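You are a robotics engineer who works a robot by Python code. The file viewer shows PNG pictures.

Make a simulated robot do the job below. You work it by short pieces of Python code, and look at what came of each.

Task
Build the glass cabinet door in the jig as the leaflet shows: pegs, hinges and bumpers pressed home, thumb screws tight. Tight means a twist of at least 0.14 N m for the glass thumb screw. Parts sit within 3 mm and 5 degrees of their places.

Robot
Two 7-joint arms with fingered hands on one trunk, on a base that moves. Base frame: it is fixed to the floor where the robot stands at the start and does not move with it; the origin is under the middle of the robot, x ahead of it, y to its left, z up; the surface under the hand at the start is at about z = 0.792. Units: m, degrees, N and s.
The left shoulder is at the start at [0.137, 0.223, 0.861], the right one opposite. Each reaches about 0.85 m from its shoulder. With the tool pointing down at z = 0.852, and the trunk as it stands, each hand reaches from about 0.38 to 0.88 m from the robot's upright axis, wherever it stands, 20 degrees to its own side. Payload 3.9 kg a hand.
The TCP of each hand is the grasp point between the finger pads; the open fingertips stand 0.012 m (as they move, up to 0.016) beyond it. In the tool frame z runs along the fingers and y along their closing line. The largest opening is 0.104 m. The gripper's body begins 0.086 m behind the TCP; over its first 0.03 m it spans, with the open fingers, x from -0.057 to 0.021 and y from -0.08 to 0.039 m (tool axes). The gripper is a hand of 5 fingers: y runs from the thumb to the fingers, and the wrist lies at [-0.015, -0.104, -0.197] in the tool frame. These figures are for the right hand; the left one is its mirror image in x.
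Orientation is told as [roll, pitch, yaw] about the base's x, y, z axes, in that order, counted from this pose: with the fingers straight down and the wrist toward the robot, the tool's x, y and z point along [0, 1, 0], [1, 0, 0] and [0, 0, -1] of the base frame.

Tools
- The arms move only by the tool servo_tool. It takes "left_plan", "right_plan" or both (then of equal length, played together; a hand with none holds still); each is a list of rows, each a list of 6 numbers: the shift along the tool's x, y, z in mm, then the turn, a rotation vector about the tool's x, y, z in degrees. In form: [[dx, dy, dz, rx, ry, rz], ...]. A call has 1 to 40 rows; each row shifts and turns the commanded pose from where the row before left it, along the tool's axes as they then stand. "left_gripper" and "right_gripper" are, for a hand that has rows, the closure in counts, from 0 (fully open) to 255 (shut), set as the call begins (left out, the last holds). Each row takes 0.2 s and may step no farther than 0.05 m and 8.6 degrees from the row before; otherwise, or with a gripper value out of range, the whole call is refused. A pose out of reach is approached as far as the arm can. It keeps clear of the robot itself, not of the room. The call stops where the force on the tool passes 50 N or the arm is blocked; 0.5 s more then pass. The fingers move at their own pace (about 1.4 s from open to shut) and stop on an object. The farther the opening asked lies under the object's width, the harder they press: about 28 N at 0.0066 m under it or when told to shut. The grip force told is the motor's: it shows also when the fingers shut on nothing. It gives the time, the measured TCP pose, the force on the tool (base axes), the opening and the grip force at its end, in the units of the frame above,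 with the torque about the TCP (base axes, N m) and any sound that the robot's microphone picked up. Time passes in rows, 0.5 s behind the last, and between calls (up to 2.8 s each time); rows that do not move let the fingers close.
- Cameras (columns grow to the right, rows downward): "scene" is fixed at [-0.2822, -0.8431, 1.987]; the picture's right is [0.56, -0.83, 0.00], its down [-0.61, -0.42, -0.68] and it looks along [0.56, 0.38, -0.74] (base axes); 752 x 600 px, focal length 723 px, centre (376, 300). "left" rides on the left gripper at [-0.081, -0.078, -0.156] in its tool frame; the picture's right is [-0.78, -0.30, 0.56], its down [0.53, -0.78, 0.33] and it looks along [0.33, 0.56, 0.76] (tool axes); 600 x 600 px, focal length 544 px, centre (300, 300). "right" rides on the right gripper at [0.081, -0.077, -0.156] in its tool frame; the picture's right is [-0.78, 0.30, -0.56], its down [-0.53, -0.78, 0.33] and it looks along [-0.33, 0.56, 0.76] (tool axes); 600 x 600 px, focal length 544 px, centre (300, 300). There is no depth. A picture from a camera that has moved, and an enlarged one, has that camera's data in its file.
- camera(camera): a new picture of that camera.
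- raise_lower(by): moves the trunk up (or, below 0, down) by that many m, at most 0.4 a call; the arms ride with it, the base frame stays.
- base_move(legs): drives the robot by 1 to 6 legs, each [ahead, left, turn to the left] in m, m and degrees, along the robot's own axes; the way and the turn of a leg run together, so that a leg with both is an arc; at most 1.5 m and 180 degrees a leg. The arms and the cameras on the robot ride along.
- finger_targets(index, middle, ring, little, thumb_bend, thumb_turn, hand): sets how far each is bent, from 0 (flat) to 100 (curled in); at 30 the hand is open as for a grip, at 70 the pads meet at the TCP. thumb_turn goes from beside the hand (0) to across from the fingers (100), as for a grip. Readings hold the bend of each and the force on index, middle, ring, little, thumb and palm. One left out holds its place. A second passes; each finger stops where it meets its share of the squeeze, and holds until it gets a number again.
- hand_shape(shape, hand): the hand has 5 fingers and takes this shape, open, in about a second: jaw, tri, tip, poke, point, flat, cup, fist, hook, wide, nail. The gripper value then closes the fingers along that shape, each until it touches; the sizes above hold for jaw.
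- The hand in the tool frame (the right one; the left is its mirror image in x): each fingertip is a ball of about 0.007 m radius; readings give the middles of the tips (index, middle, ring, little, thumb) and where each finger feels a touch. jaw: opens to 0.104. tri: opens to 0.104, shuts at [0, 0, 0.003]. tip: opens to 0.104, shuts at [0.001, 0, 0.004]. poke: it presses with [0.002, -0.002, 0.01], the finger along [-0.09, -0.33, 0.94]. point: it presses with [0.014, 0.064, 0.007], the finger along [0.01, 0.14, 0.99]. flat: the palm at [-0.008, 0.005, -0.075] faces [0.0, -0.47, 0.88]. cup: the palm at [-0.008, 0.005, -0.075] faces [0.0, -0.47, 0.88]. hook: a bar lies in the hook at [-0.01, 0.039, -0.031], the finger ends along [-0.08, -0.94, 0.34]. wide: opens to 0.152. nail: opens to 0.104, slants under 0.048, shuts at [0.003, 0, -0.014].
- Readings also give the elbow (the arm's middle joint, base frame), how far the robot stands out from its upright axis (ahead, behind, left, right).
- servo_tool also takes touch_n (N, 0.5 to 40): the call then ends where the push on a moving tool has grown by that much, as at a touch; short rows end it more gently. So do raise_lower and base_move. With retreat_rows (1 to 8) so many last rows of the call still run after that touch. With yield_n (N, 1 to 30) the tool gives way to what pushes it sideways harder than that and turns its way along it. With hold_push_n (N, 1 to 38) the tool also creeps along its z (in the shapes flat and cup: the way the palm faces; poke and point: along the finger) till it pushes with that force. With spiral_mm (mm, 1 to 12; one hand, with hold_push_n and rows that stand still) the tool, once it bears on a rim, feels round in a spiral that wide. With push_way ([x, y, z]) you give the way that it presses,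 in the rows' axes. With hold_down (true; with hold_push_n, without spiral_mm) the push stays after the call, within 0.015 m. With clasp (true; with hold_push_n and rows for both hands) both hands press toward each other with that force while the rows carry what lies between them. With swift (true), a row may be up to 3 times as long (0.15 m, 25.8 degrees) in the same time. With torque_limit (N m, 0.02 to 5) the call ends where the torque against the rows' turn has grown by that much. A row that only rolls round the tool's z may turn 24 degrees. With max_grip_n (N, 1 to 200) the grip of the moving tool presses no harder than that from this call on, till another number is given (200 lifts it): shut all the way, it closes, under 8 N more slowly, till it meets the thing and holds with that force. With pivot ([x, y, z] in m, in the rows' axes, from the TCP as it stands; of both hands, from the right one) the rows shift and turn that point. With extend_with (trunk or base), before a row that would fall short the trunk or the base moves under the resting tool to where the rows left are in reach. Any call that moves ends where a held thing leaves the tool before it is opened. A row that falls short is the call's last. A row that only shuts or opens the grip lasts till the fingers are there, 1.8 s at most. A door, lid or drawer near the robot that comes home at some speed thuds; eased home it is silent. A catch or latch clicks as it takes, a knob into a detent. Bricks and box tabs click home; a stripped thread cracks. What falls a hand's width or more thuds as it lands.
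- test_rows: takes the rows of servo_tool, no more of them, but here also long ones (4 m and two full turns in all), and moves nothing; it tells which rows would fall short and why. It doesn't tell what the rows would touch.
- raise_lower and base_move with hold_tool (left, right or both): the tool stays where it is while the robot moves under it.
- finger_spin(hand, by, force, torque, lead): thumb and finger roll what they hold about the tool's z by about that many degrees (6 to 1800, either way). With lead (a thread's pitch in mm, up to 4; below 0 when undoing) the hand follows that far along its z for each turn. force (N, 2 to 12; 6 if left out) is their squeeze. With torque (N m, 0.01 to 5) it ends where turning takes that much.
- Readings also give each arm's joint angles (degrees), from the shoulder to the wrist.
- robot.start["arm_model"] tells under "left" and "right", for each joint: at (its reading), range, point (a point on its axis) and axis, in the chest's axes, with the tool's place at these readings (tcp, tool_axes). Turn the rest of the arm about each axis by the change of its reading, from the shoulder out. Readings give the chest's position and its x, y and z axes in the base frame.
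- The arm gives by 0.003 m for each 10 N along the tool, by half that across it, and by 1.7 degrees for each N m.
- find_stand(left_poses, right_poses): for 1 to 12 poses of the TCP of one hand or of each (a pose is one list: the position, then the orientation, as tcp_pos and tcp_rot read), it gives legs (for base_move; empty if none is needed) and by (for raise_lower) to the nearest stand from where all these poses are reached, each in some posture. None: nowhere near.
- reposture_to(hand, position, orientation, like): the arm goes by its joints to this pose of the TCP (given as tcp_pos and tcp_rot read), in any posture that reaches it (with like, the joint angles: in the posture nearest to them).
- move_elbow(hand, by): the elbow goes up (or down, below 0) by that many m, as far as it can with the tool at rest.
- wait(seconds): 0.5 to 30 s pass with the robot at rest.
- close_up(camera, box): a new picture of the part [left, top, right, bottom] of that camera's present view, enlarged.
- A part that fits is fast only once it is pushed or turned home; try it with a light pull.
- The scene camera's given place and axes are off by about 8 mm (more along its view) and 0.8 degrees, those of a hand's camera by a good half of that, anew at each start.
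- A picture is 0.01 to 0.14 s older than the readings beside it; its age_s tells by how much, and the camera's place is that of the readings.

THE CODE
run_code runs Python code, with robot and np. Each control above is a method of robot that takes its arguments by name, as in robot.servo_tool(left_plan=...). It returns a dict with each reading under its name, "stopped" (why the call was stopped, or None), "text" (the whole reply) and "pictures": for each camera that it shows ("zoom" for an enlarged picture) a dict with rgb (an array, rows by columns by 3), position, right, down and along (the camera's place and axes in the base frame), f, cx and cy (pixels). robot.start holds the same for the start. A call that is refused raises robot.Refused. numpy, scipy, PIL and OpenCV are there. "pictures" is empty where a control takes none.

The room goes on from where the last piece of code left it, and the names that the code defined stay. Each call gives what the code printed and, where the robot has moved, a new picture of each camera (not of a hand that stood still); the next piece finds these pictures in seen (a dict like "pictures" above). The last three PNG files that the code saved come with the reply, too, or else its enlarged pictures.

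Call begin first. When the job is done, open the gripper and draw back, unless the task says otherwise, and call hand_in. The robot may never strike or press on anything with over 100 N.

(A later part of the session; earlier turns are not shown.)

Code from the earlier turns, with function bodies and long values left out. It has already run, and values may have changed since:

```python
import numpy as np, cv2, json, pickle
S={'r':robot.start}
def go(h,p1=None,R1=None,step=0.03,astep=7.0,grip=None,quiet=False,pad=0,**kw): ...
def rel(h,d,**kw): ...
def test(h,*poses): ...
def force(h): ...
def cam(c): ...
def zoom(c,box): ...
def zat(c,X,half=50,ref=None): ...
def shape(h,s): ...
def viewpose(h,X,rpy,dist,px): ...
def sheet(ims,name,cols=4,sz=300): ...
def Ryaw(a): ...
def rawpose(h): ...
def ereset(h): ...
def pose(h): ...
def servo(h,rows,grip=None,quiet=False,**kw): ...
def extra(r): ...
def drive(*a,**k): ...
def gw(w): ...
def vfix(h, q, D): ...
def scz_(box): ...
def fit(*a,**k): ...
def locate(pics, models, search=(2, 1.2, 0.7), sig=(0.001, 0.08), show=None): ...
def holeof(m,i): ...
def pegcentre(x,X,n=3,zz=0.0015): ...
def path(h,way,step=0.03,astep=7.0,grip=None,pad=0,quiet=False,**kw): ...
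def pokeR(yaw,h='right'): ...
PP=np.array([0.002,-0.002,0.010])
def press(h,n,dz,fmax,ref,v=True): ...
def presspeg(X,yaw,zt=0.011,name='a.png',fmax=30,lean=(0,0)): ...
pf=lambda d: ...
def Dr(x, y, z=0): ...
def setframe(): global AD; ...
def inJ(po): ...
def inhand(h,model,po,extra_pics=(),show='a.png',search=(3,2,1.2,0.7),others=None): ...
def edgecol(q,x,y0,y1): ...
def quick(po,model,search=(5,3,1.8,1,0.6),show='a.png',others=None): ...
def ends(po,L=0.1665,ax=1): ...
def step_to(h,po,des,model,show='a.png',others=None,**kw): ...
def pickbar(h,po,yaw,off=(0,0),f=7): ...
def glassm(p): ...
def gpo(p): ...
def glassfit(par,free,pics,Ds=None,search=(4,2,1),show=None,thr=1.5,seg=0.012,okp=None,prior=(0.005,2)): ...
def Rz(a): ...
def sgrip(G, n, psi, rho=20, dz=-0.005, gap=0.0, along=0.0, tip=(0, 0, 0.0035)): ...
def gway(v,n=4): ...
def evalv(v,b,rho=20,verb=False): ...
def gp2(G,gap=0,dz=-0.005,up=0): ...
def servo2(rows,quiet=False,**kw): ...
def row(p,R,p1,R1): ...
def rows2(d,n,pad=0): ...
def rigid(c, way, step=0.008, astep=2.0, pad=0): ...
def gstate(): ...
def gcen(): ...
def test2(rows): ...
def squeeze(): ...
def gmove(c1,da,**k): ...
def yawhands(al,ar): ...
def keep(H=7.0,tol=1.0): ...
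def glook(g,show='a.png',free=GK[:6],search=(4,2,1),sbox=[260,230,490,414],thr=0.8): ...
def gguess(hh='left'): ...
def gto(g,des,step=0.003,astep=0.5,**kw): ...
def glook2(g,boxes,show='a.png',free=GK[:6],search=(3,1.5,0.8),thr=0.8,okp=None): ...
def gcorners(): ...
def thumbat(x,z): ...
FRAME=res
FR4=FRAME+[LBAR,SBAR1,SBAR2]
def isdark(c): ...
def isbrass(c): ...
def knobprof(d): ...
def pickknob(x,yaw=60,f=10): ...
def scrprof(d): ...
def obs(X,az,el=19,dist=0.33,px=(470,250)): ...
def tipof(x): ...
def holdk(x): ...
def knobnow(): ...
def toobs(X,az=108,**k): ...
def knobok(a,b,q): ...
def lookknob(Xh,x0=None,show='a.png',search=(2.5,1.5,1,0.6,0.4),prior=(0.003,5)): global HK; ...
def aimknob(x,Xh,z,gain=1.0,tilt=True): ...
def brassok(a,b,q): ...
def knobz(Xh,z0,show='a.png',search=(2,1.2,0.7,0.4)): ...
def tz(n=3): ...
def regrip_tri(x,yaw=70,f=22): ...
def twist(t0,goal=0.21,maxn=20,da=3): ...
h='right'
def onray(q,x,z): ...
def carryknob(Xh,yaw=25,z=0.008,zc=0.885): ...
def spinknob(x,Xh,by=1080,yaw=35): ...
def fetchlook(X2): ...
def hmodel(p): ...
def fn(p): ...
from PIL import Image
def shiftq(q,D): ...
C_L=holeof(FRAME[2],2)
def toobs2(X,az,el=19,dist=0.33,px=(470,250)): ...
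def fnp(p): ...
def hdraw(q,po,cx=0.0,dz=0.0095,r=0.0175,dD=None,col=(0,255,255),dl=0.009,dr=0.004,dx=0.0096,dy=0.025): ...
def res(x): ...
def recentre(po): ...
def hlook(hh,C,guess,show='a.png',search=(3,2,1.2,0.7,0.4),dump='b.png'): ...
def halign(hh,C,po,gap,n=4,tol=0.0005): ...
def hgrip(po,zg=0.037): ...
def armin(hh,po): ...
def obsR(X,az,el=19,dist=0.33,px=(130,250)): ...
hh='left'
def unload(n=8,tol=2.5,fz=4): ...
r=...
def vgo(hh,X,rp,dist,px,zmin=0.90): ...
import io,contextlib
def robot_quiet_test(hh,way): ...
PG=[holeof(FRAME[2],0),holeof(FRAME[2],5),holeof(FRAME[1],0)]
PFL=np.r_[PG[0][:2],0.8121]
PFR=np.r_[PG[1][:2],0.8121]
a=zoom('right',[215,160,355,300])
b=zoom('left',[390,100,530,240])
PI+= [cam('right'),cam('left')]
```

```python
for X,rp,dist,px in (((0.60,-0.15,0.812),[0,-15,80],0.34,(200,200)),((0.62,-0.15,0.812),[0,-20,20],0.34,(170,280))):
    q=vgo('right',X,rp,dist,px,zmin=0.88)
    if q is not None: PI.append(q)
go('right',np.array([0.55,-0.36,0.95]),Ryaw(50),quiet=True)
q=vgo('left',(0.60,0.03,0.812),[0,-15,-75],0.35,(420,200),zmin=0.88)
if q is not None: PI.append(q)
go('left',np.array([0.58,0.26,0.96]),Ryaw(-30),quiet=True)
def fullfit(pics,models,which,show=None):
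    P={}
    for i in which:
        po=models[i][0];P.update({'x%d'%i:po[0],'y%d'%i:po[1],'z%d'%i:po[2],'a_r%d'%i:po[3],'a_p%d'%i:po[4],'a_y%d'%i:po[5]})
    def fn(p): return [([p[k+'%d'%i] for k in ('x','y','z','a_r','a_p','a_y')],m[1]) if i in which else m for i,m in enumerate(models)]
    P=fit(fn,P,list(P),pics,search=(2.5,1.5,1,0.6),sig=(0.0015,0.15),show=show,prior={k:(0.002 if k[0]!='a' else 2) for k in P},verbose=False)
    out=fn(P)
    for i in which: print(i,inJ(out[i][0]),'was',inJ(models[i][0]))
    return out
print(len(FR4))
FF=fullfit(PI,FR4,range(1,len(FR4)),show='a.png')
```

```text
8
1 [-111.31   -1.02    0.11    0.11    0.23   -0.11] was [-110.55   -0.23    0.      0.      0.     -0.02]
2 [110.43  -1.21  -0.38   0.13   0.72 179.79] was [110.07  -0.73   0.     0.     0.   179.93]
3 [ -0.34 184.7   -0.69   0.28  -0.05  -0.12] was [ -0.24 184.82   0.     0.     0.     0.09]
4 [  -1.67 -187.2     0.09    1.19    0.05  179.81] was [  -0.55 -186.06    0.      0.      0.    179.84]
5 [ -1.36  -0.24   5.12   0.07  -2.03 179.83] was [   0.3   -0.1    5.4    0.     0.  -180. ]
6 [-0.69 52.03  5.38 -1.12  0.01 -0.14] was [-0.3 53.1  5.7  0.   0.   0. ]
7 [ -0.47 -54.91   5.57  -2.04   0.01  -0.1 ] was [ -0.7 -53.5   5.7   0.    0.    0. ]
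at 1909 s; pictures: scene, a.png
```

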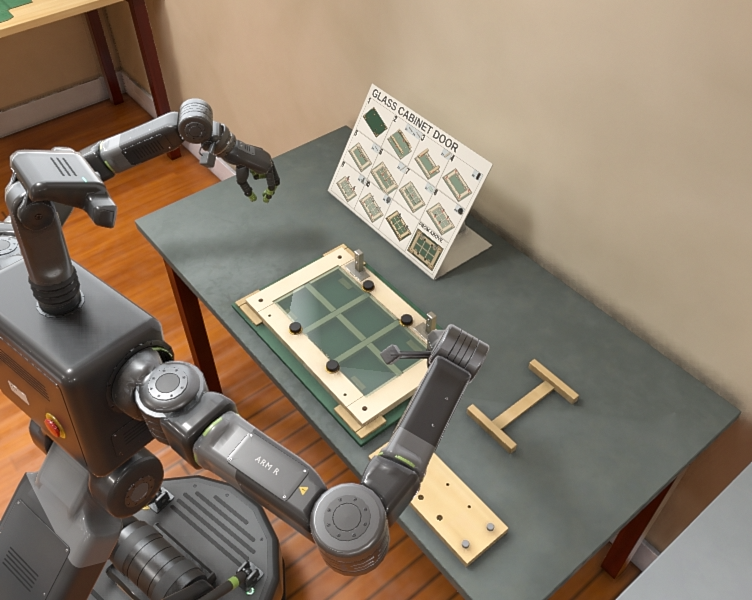

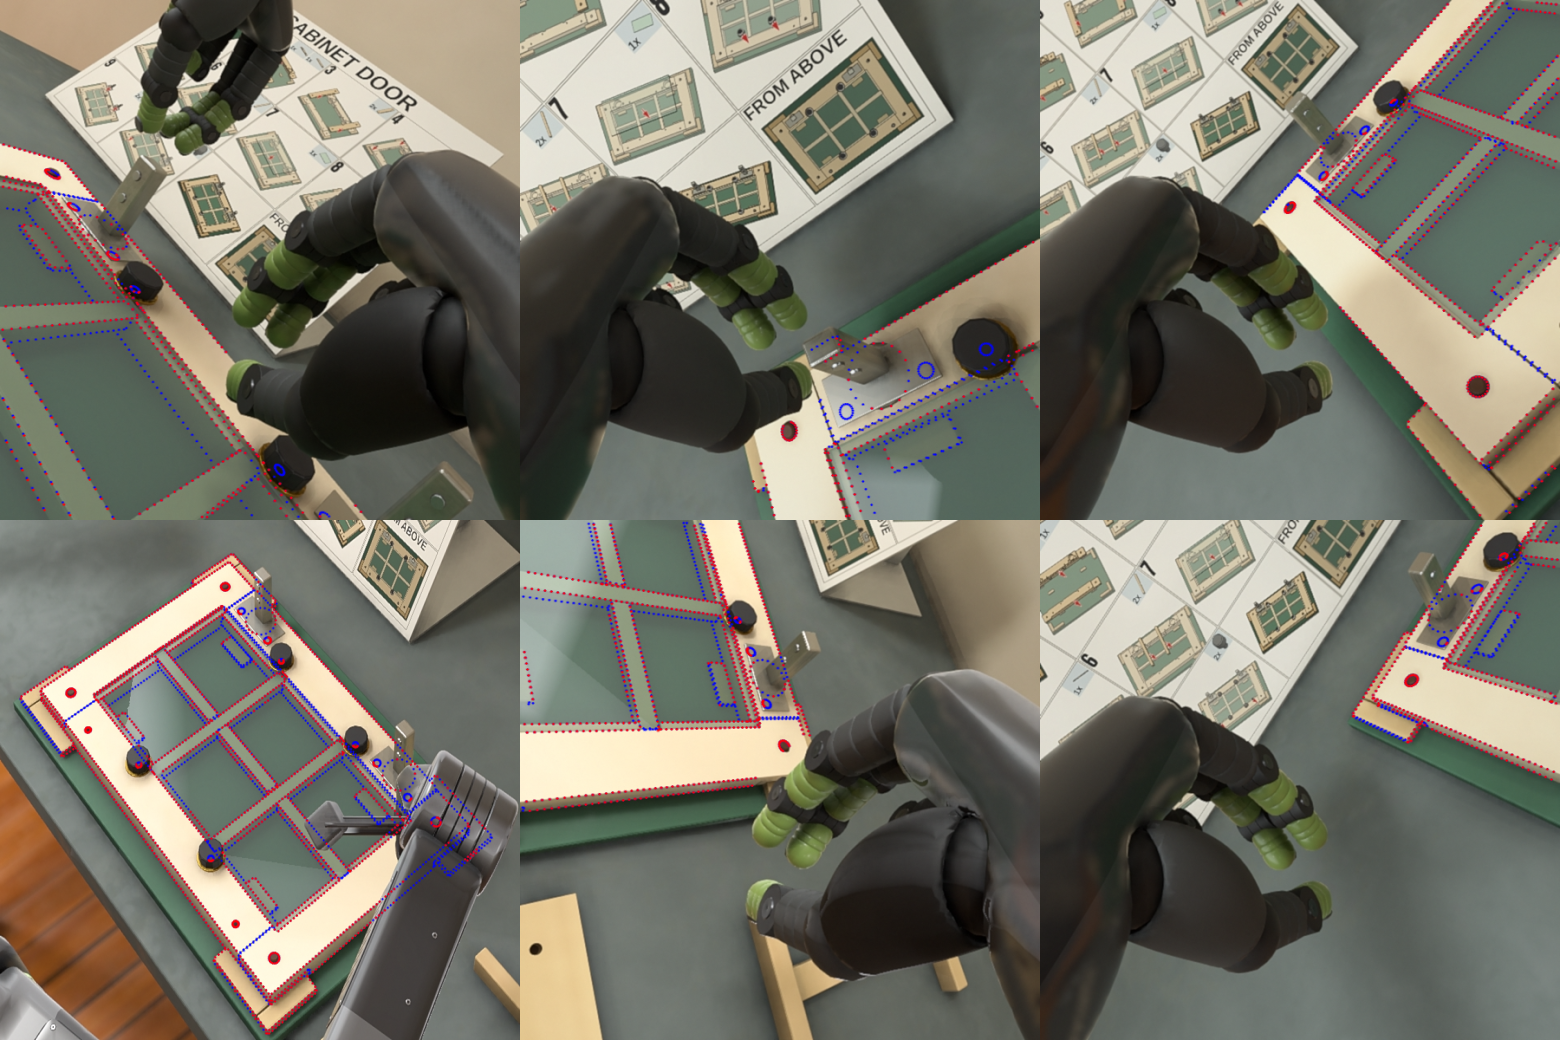

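```python
print(np.round(FRAME[0][0],4));print(np.round(np.array(FRAME[0][1]['add'])*1e3,1))
def flatfit(pics,models,which,show=None):
    P={}
    for i in which:
        po=models[i][0];P.update({'x%d'%i:po[0],'y%d'%i:po[1],'a_y%d'%i:po[5]})
    def fn(p): return [([p['x%d'%i],p['y%d'%i],m[0][2],0,0,p['a_y%d'%i]],m[1]) if i in which else m for i,m in enumerate(models)]
    P=fit(fn,P,list(P),pics,search=(2,1.2,0.7,0.5),sig=(0.0015,0.15),show=show,prior={k:(0.002 if k[0]!='a' else 0.5) for k in P},verbose=False)
    out=fn(P)
    for i in which: print(i,inJ(out[i][0]),'was',inJ(models[i][0]))
    return out
FF2=flatfit(PI,FR4,range(1,8))
for i in (1,3): print(np.round(np.array(FRAME[i][1]['add'])*1e3,1))
```

```text
[ 0.5779 -0.0716  0.7936  0.      0.     -0.5166]
[[-153.2 -211.3    0.  -136.3 -140.7    5. ]
 [-153.2 -228.2    0.   -90.6 -211.3    5. ]
 [ -84.1 -139.9    0.   -69.8 -100.7    2.5]
 [-153.2  140.7    0.  -136.3  211.3    5. ]
 [-153.2  211.3    0.   -90.6  228.2    5. ]
 [ -84.1  100.7    0.   -69.8  139.9    2.5]
 [ 136.3 -211.3    0.   153.2 -140.7    5. ]
 [  90.6 -228.2    0.   153.2 -211.3    5. ]
 [  69.8 -139.9    0.    84.1 -100.7    2.5]
 [ 136.3  140.7    0.   153.2  211.3    5. ]
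 [  90.6  211.3    0.   153.2  228.2    5. ]
 [  69.8  100.7    0.    84.1  139.9    2.5]]
1 [-111.09   -0.89    0.      0.      0.     -0.16] was [-110.55   -0.23    0.      0.      0.     -0.02]
2 [109.88  -1.47   0.     0.     0.   179.86] was [110.07  -0.73   0.     0.     0.   179.93]
3 [ -0.64 184.41   0.     0.     0.    -0.12] was [ -0.24 184.82   0.     0.     0.     0.09]
4 [  -1.64 -186.88    0.      0.      0.    179.78] was [  -0.55 -186.06    0.      0.      0.    179.84]
5 [ -1.12  -0.77   5.4    0.     0.   179.88] was [   0.3   -0.1    5.4    0.     0.  -180. ]
6 [-1.05 52.05  5.7   0.    0.   -0.1 ] was [-0.3 53.1  5.7  0.   0.   0. ]
7 [ -0.53 -54.52   5.7    0.     0.    -0.19] was [ -0.7 -53.5   5.7   0.    0.    0. ]
[[ -25.  -210.     0.    25.   210.    18.5]]
[[-135.   -25.     0.   135.    25.    18.5]]
at 1909 s; pictures: none, as the robot has not moved
```

```python
import os,glob
print(os.getcwd());fs=sorted(glob.glob('*'),key=os.path.getmtime);print(len(fs),fs[-25:])
```

```text
/workdir/runs/start0
21 ['now.json', 'printed.txt', 'h1.py', 'h2.py', 'h3.py', 'h4.py', 'h5.py', 'c.png', 'h6.py', 'h7.py', 'h8.py', 'h9.py', 'h10.py', 'h11.py', 'h12.py', 'h13.py', 'h14.py', 'h15.py', 'b.png', 'a.png', 'pics']
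at 1909 s; pictures: none, as the robot has not moved
```

```python
fs=sorted(glob.glob('pics/*'),key=os.path.getmtime);print(len(fs));print(fs[-60:])
```

```text
3330
['pics/1563_right.png', 'pics/1830_scene.png', 'pics/268_left.png', 'pics/000_right.json', 'pics/1711_zoom.json', 'pics/203_left.png', 'pics/1549_zoom.png', 'pics/1644_left.json', 'pics/194_right.png', 'pics/658_right.png', 'pics/865_left.png', 'pics/1676_right.png', 'pics/428_right.json', 'pics/1725_right.png', 'pics/1564_left.json', 'pics/1698_zoom.json', 'pics/161_left.json', 'pics/1308_scene.json', 'pics/814_scene.png', 'pics/1723_left.png', 'pics/960_left.json', 'pics/432_zoom.png', 'pics/768_right.json', 'pics/2011_zoom.json', 'pics/631_left.png', 'pics/1762_right.png', 'pics/1050_scene.png', 'pics/1965_left.json', 'pics/951_scene.json', 'pics/077_left.json', 'pics/294_zoom.png', 'pics/1781_right.png', 'pics/1584_right.json', 'pics/733_scene.png', 'pics/534_right.json', 'pics/847_left.json', 'pics/792_left.png', 'pics/956_left.json', 'pics/911_left.png', 'pics/1760_zoom.json', 'pics/1240_zoom.json', 'pics/1208_right.png', 'pics/1225_left.png', 'pics/1906_left.png', 'pics/729_right.json', 'pics/1074_scene.json', 'pics/871_left.png', 'pics/1271_right.json', 'pics/1191_left.png', 'pics/1487_left.png', 'pics/084_left.png', 'pics/1083_left.png', 'pics/1233_right.json', 'pics/1060_left.json', 'pics/445_scene.png', 'pics/344_right.json', 'pics/2010_scene.json', 'pics/2127_scene.png', 'pics/2072_left.json', 'pics/2099_right.json']
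at 1909 s; pictures: none, as the robot has not moved
```

```python
fr=sorted(glob.glob('pics/*_right.png'),key=lambda f:int(os.path.basename(f).split('_')[0]))[-60:]
ref_=PI[0]['rgb'].astype(float);same=[]
for f in fr:
    a=np.array(Image.open(f).convert('RGB')).astype(float);d=np.abs(a-ref_)[330:,:260].mean()
    if d<9: same.append((f,round(d,1)))
print(same)
A=Image.open(same[0][0]).convert('RGB');Bq=Image.fromarray(PI[0]['rgb'])
W=Image.new('RGB',(1500,1000))
for j,im in enumerate((A,Bq)):
    for i,b in enumerate([(120,285,200,365),(290,495,375,580),(35,175,85,225)]):
        W.paste(im.crop(b).resize((500,500),Image.LANCZOS),(500*i,500*j))
W.save('a.png')
```

```text
[('pics/2036_right.png', np.float64(6.8)), ('pics/2039_right.png', np.float64(3.7)), ('pics/2044_right.png', np.float64(3.7)), ('pics/2049_right.png', np.float64(4.0)), ('pics/2054_right.png', np.float64(4.0)), ('pics/2057_right.png', np.float64(4.1)), ('pics/2059_right.png', np.float64(6.9)), ('pics/2063_right.png', np.float64(7.1)), ('pics/2073_right.png', np.float64(3.1)), ('pics/2076_right.png', np.float64(3.3)), ('pics/2090_right.png', np.float64(8.2)), ('pics/2125_right.png', np.float64(6.1)), ('pics/2131_right.png', np.float64(7.0)), ('pics/2133_right.png', np.float64(4.7)), ('pics/2139_right.png', np.float64(3.1)), ('pics/2144_right.png', np.float64(0.0))]
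at 1909 s; pictures: a.png
```

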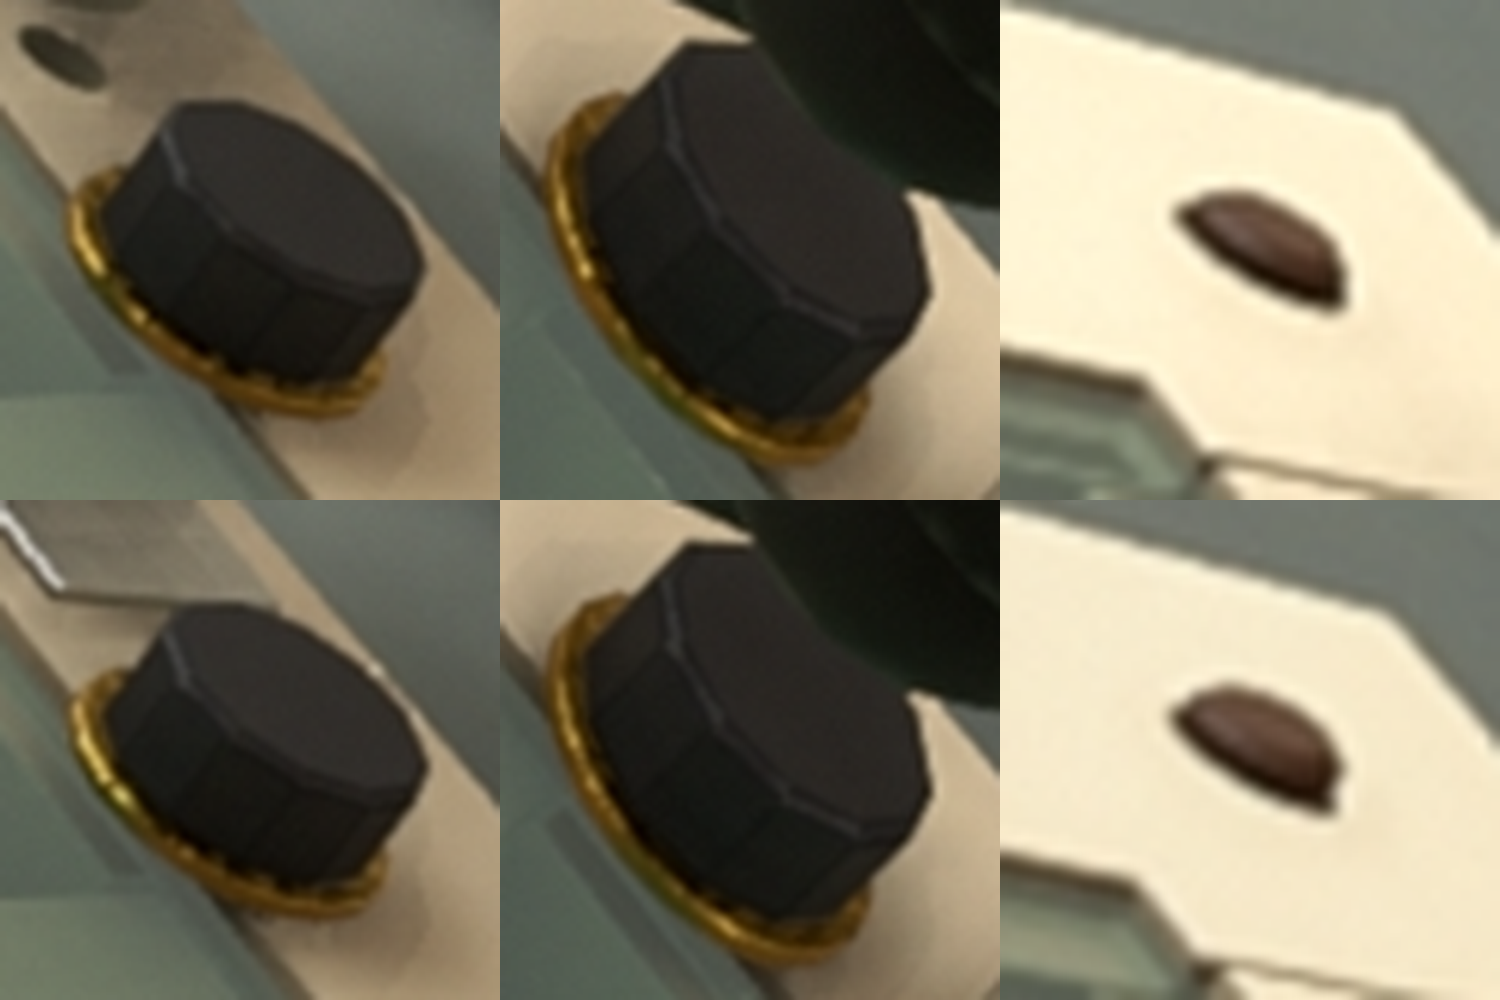

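```python
import json
zs=[]
for f in sorted(glob.glob('pics/2[01]??_zoom.json')):
    n=int(os.path.basename(f).split('_')[0])
    if n<2036 or n>2146: continue
    j=json.load(open(f));zs.append((n,j))
print(zs[0][1].keys())
j0=json.load(open('pics/2144_right.json'))
sel=[]
for n,j in zs:
    if np.linalg.norm(np.array(j['position'])-j0['position'])<0.003:
        k=j['f']/j0['f'];l=j0['cx']-j['cx']/k;t=j0['cy']-j['cy']/k
        if l<48 and t<188: sel.append((n,k,l,t))
print([(n,round(k,1),round(l),round(t)) for n,k,l,t in sel])
def cropz(n,k,l,t,box=(40,183,84,217)):
    im=Image.open('pics/%d_zoom.png'%n).convert('RGB');b=[(box[0]-l)*k,(box[1]-t)*k,(box[2]-l)*k,(box[3]-t)*k]
    return im.transform((700,540),Image.EXTENT,b,Image.BICUBIC)
W=Image.new('RGB',(1400,540));W.paste(cropz(*sel[0]),(0,0));W.paste(cropz(*sel[-1]),(700,0));W.save('a.png')
```

```text
dict_keys(['position', 'right', 'down', 'along', 'f', 'cx', 'cy', 'age_s'])
[(2075, 3.5, 46, 164), (2115, 3.3, 33, 145), (2126, 3.3, 33, 145), (2132, 3.3, 33, 145), (2140, 3.3, 33, 145)]
at 1909 s; pictures: a.png
```

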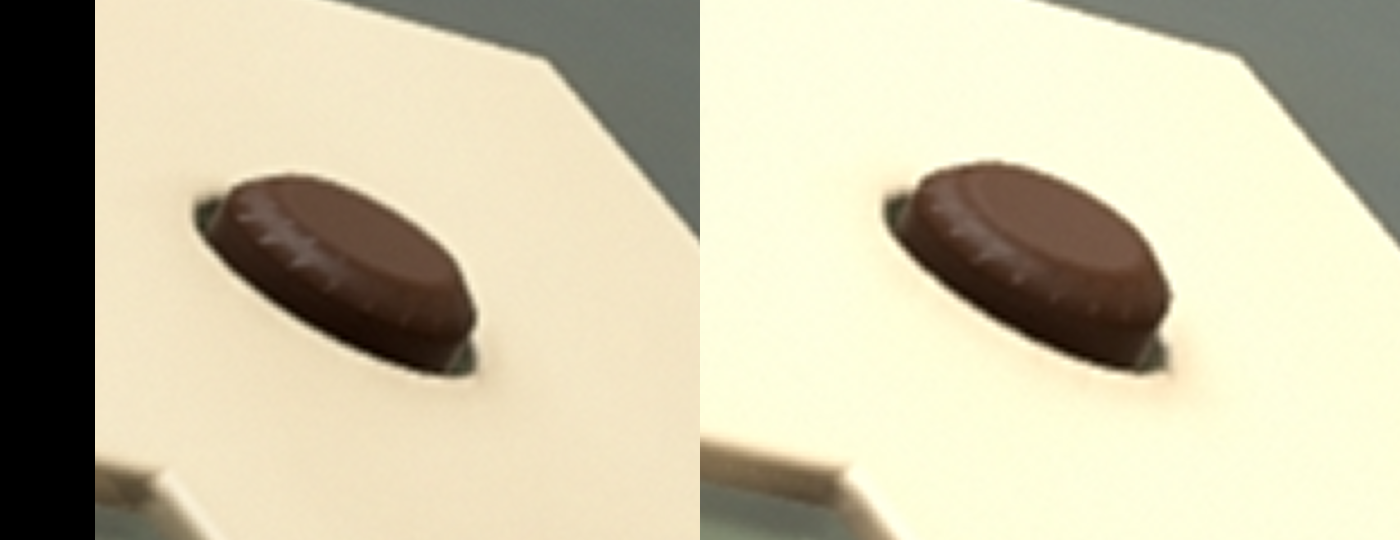

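```python
FR4=FF2;FRAME=FF2[:5]
print(PP)
def poke(hh,X,yaw,fmax=22,name='a.png',zsafe=0.91,oy=-0.001):
    P_=PP*np.array([1 if hh=='right' else -1,1,1]);R=pokeR(yaw,hh);o=R@np.array([0,oy,0]);o[2]=0
    p,_=pose(hh)
    way=[(np.r_[p[:2],max(p[2],zsafe)],pose(hh)[1]),(np.r_[X[:2],max(zsafe,X[2]+0.04)]-R@P_,R),(X+[0,0,0.04]-R@P_,R)]
    if not robot_quiet_test(hh,way+[(X-R@P_-[0,0,0.01],R)]): print('unreachable');return
    if S[hh+'_shape']!='poke': shape(hh,'poke')
    path(hh,way,quiet=True)
    go(hh,X+o+[0,0,0.010]-R@P_,R,step=0.008,pad=2,quiet=True,touch_n=4)
    for i in range(2):
        qr=cam(hh);Ds=locate([qr],FR4,search=(3,2,1.2,0.7));vfix(hh,qr,Ds[0])
        print('off',np.round((pose(hh)[0]+pose(hh)[1]@P_-X-o)*1e3,1))
        go(hh,X+o+[0,0,(0.005 if i==0 else 0.002)]-R@P_,R,step=0.003,pad=1,quiet=True)
    ims=[zat(hh,X,55)];ref=X[2]-(R@P_)[2];snap=0
    for i in range(18):
        r=rel(hh,[0,0,-0.002],step=0.001,pad=1,quiet=True);F=force(hh);print((round((rawpose(hh)[0][2]-ref)*1e3,1),np.round(F,1).tolist()),extra(r),end='; ')
        if snap or F[2]>fmax or np.hypot(*F[:2])>9 or r['stopped']:break
        if 'snap' in r['text'] or 'click' in r['text']:snap=1
    ims.append(zat(hh,X,55))
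    rel(hh,[0,0,0.05],step=0.008,pad=1,quiet=True);ereset(hh)
    ims.append(zat(hh,X,55));sheet(ims,name,3,520);print()
PFL=np.r_[holeof(FRAME[2],0)[:2],0.8140];PFR=np.r_[holeof(FRAME[2],5)[:2],0.8137]
poke('left',PFL,-15)
```

```text
[ 0.002 -0.002  0.01 ]
L p=[0.5817, 0.2594, 0.9597] rot=[0.0, -0.1, -29.9] F=[0.6, 1.0, -0.4] T=[-0.02, 0.01, -0.01] w=0.0000 g=0.0 ff=[0.0, 0.0, 0.0, 0.1, 0.0, 0.0] None 
off [0.  1.1 9.3]
off [-0.4 -0.   5.8]
(np.float64(-0.5), [0.5, -1.1, 0.6]) ; (np.float64(-1.1), [-1.2, -0.1, 3.1]) ; (np.float64(-1.4), [-0.5, 0.9, 4.8]) ; (np.float64(-1.9), [-1.5, 0.5, 5.9]) ; (np.float64(-2.4), [-0.8, 0.3, 8.3]) ; (np.float64(-2.9), [0.1, -0.4, 9.6]) ; (np.float64(-3.2), [3.0, -0.2, 9.9]) ; (np.float64(-3.1), [6.5, -0.9, 13.0]) ; (np.float64(-3.2), [5.8, -0.6, 15.1]) ; (np.float64(-3.3), [5.2, -0.4, 17.3]) ; (np.float64(-3.4), [5.9, -0.1, 20.3]) ; (np.float64(-3.5), [5.9, -1.0, 20.6]) ; (np.float64(-3.6), [6.6, 0.6, 22.8]) ;
at 1929 s; pictures: scene, left, a.png
```

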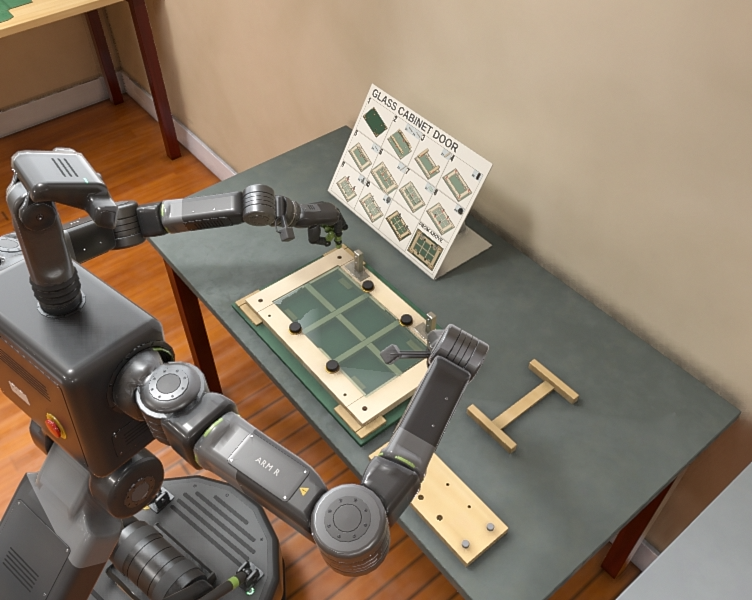

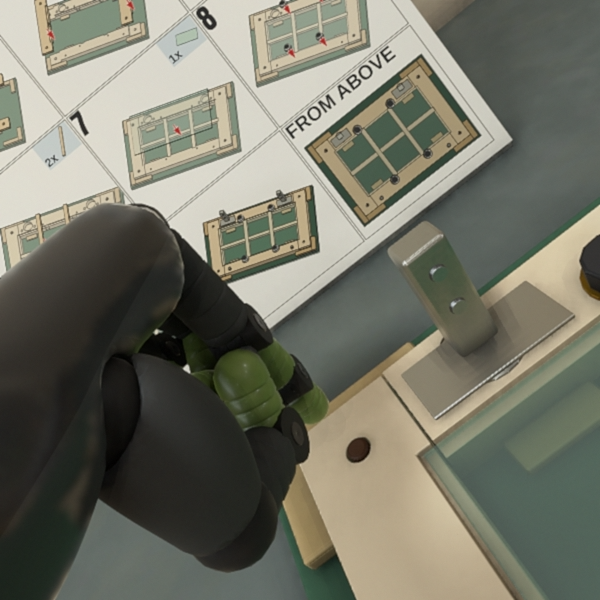

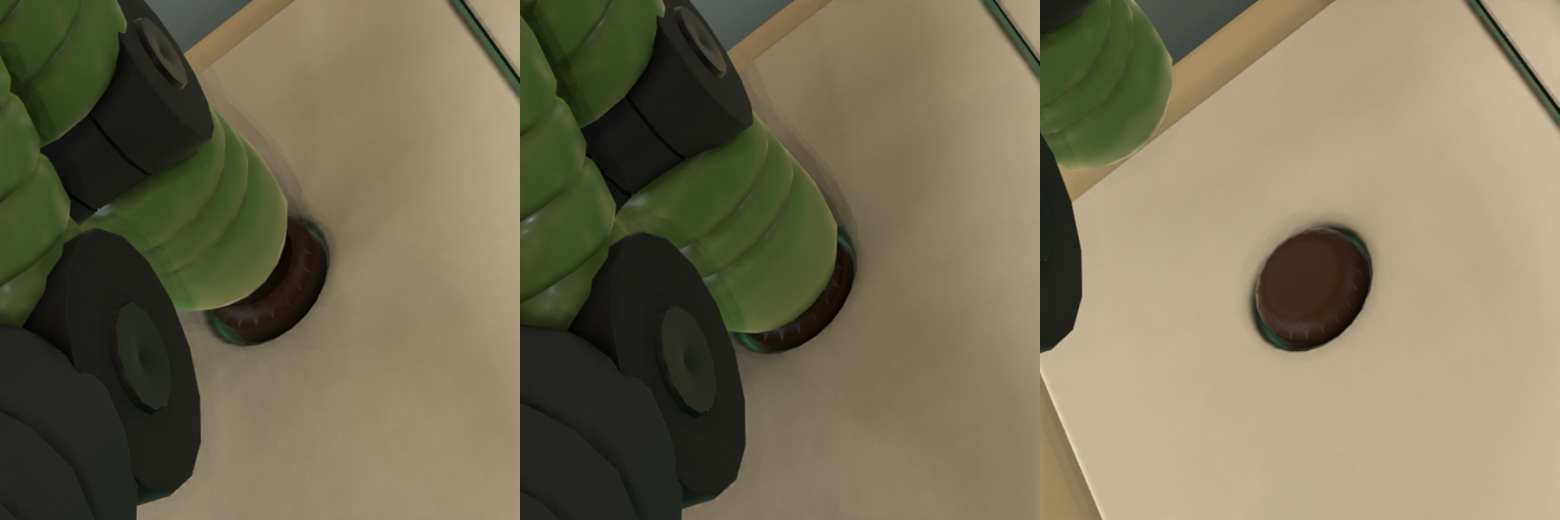

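```python
C_L=holeof(FRAME[2],2);C_R=holeof(FRAME[2],7)
poke('left',C_L+[0.004,0,0.0576],-15,fmax=12,name='a.png',zsafe=0.92)
go('left',np.array([0.58,0.22,0.96]),Ryaw(-30),quiet=True)
poke('right',PFR,15,fmax=20,name='b.png',zsafe=0.92)
```

```text
off [ 2.3 -1.3  8.6]
off [-0.2  0.5  5. ]
(np.float64(1.2), [0.4, -0.2, -0.6]) ; (np.float64(-0.5), [0.6, -1.2, 0.3]) ; (np.float64(-1.4), [-1.9, 1.1, 4.5]) ; (np.float64(-1.4), [-3.6, 0.7, 7.5]) ; (np.float64(-1.6), [-4.5, 1.4, 9.2]) ; (np.float64(-1.8), [-3.4, 2.9, 10.2]) ; (np.float64(-1.2), [-3.5, 2.0, 11.3]) ; (np.float64(-1.7), [-2.5, 2.2, 14.7]) ; 
R p=[0.5487, -0.3593, 0.9498] rot=[-0.1, -0.0, 50.1] F=[-0.2, -0.8, 0.6] T=[0.01, 0.0, -0.04] w=0.0001 g=0.0 ff=[0.0, 0.0, 0.2, 0.0, 0.0, 0.0] None 
off [-0.1 -0.  11.3]
off [0.  0.2 4.9]
(np.float64(0.0), [0.3, -0.3, 0.5]) ; (np.float64(-1.9), [-0.5, 0.7, 3.2]) ; (np.float64(-2.4), [-1.1, -0.6, 3.6]) ; (np.float64(-2.0), [-0.1, 0.8, 5.3]) ; (np.float64(-3.3), [1.0, -0.2, 7.5]) ; (np.float64(-3.5), [-1.2, -0.6, 10.9]) ; (np.float64(-3.7), [0.2, -2.3, 12.3]) ; (np.float64(-3.8), [-1.9, -0.9, 15.5]) ; (np.float64(-2.7), [2.0, -1.0, 16.2]) ; (np.float64(-2.6), [0.4, -0.8, 19.5]) ; (np.float64(-2.6), [-0.2, -2.3, 22.2]) ;
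at 1965 s; pictures: scene, right, left, a.png, b.png
```

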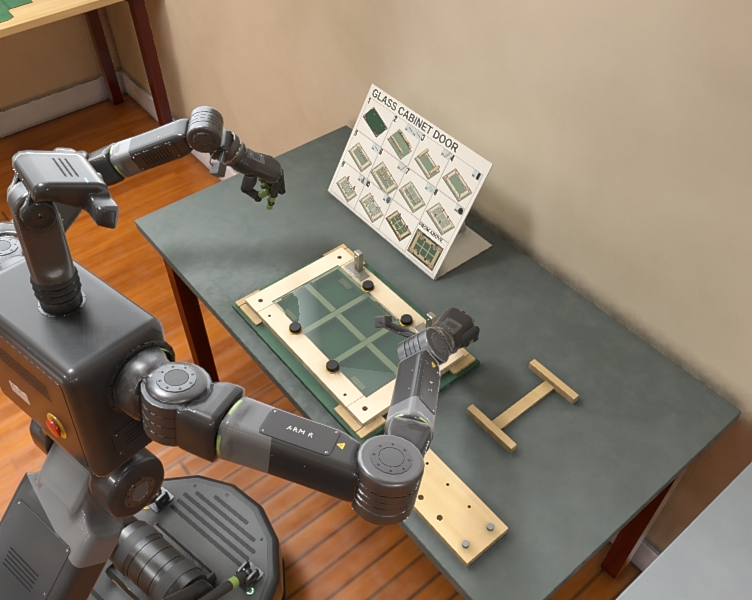

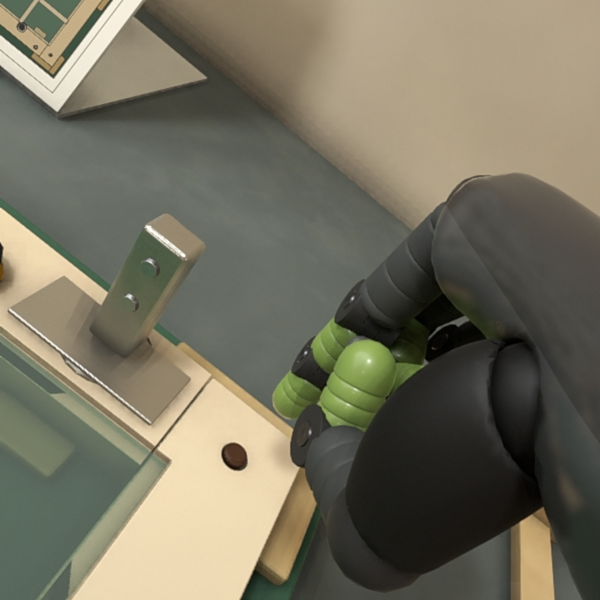

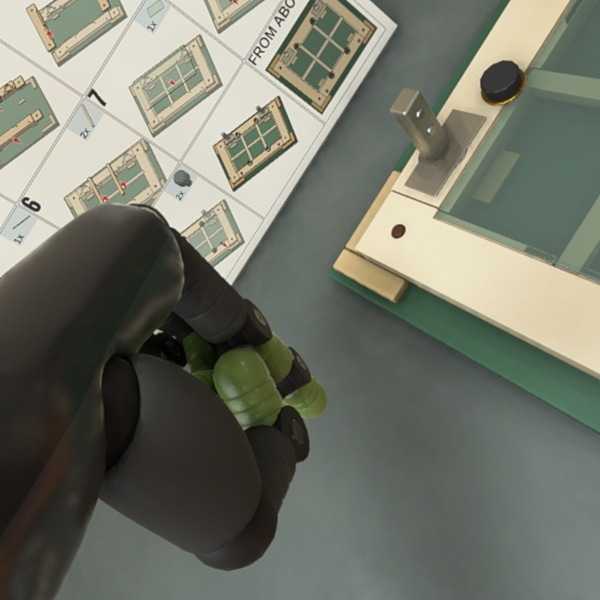

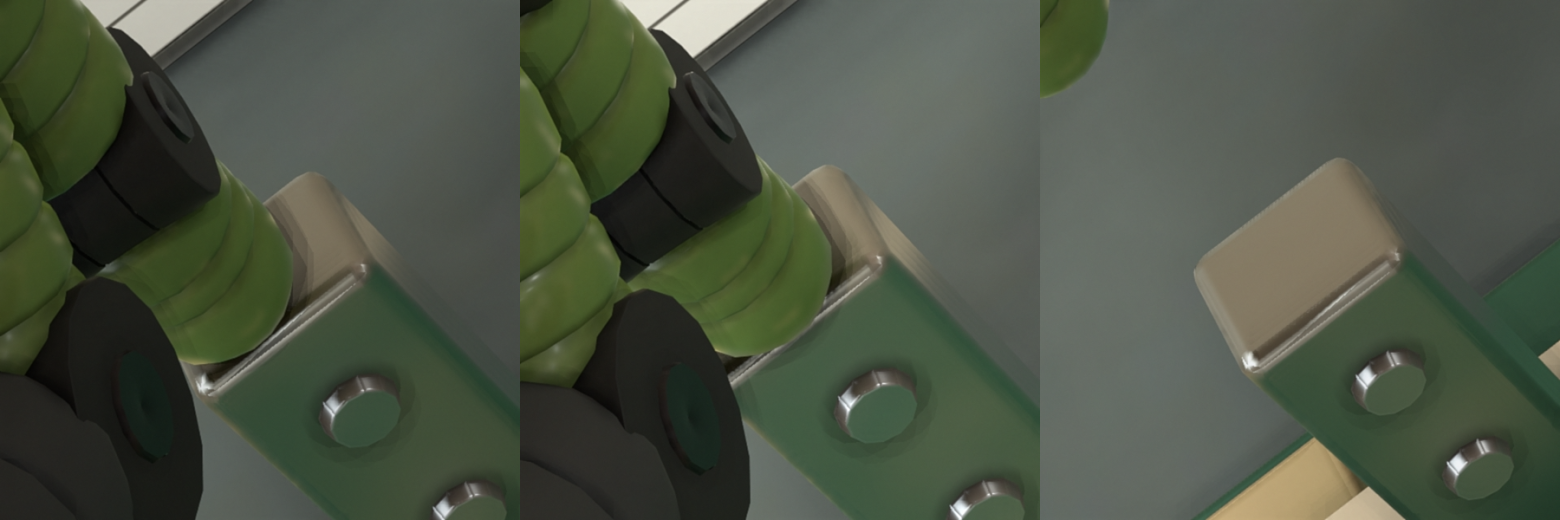

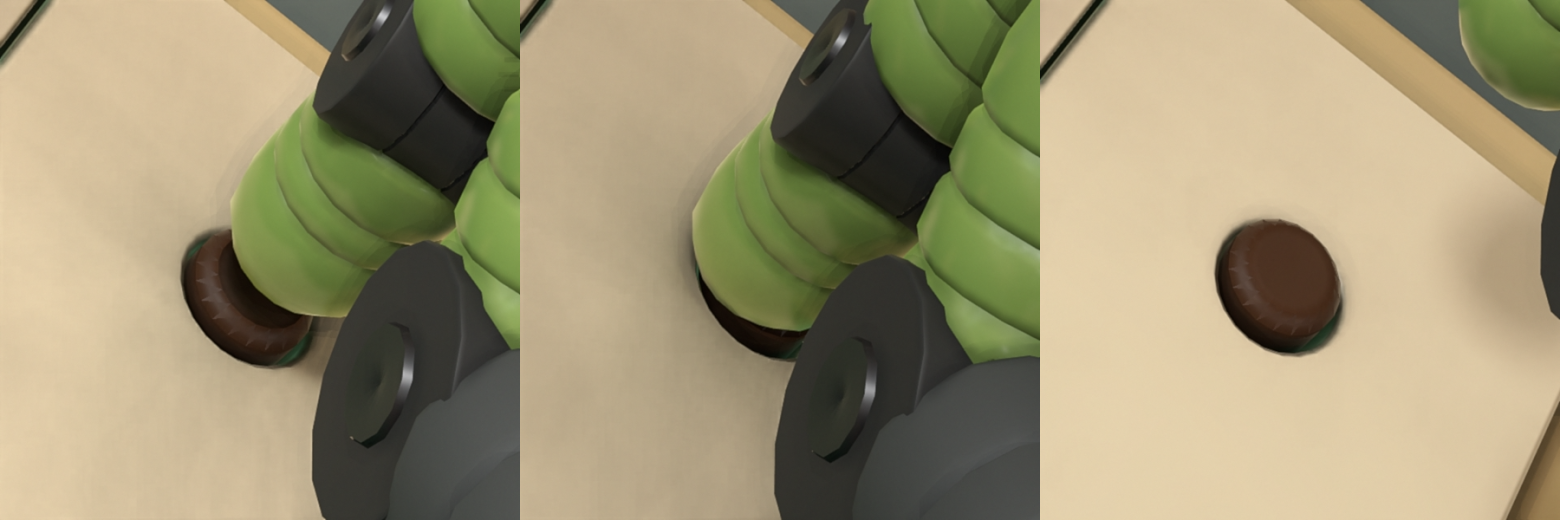

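```python
rel(h,[0,0,0.04],step=0.01,quiet=True)
go(h,np.array([0.58,-0.33,0.94]),Ryaw(50),quiet=True)
shape(h,'tri');servo(h,[[0]*6]*5,grip=gw(0.028),quiet=True)
shape('left','tri');servo('left',[[0]*6]*6,grip=gw(0.012),quiet=True)
drive(0.05,-0.19,0)
BX=[np.array([0.483,-0.579,0.802]),np.array([0.428,-0.574,0.802])]
M_=(BX[0]+BX[1])/2
VB=[]
for rp,dist,px in (([0,-25,60],0.25,(170,330)),([0,-5,20],0.24,(190,330))):
    P=viewpose('right',M_,rp,dist,px);print(np.round(P,3))
    if P[2]>0.83 and robot_quiet_test(h,[(P+[0,0,0.03],rp),(P,rp)]):
        path(h,[(P+[0,0,0.03],rp),(P,rp)],pad=1,quiet=True);q=cam(h)
        VB+=[zat(h,BX[0],36,q),zat(h,BX[1],36,q)]
sheet(VB,'a.png',2,600)
```

```text
R p=[0.5801, -0.3288, 0.9394] rot=[-0.1, -0.0, 50.1] F=[-0.3, -0.3, -0.3] T=[-0.02, 0.01, 0.03] w=0.0968 g=0.0 ff=[0.0, 0.1, 0.0, 0.0, 0.0, 0.0] None 
L p=[0.5791, 0.219, 0.96] rot=[0.3, -0.1, -30.1] F=[0.3, -0.4, 0.1] T=[0.0, -0.01, 0.02] w=0.0939 g=0.0 ff=[0.1, 0.0, 0.0, 0.1, 0.0, 0.1] None 
base [ 0.0479 -0.1904 -0.7   ] None 
[ 0.456 -0.647  0.854]
[ 0.431 -0.618  0.86 ]
at 1983 s; pictures: scene, right, left, a.png
```

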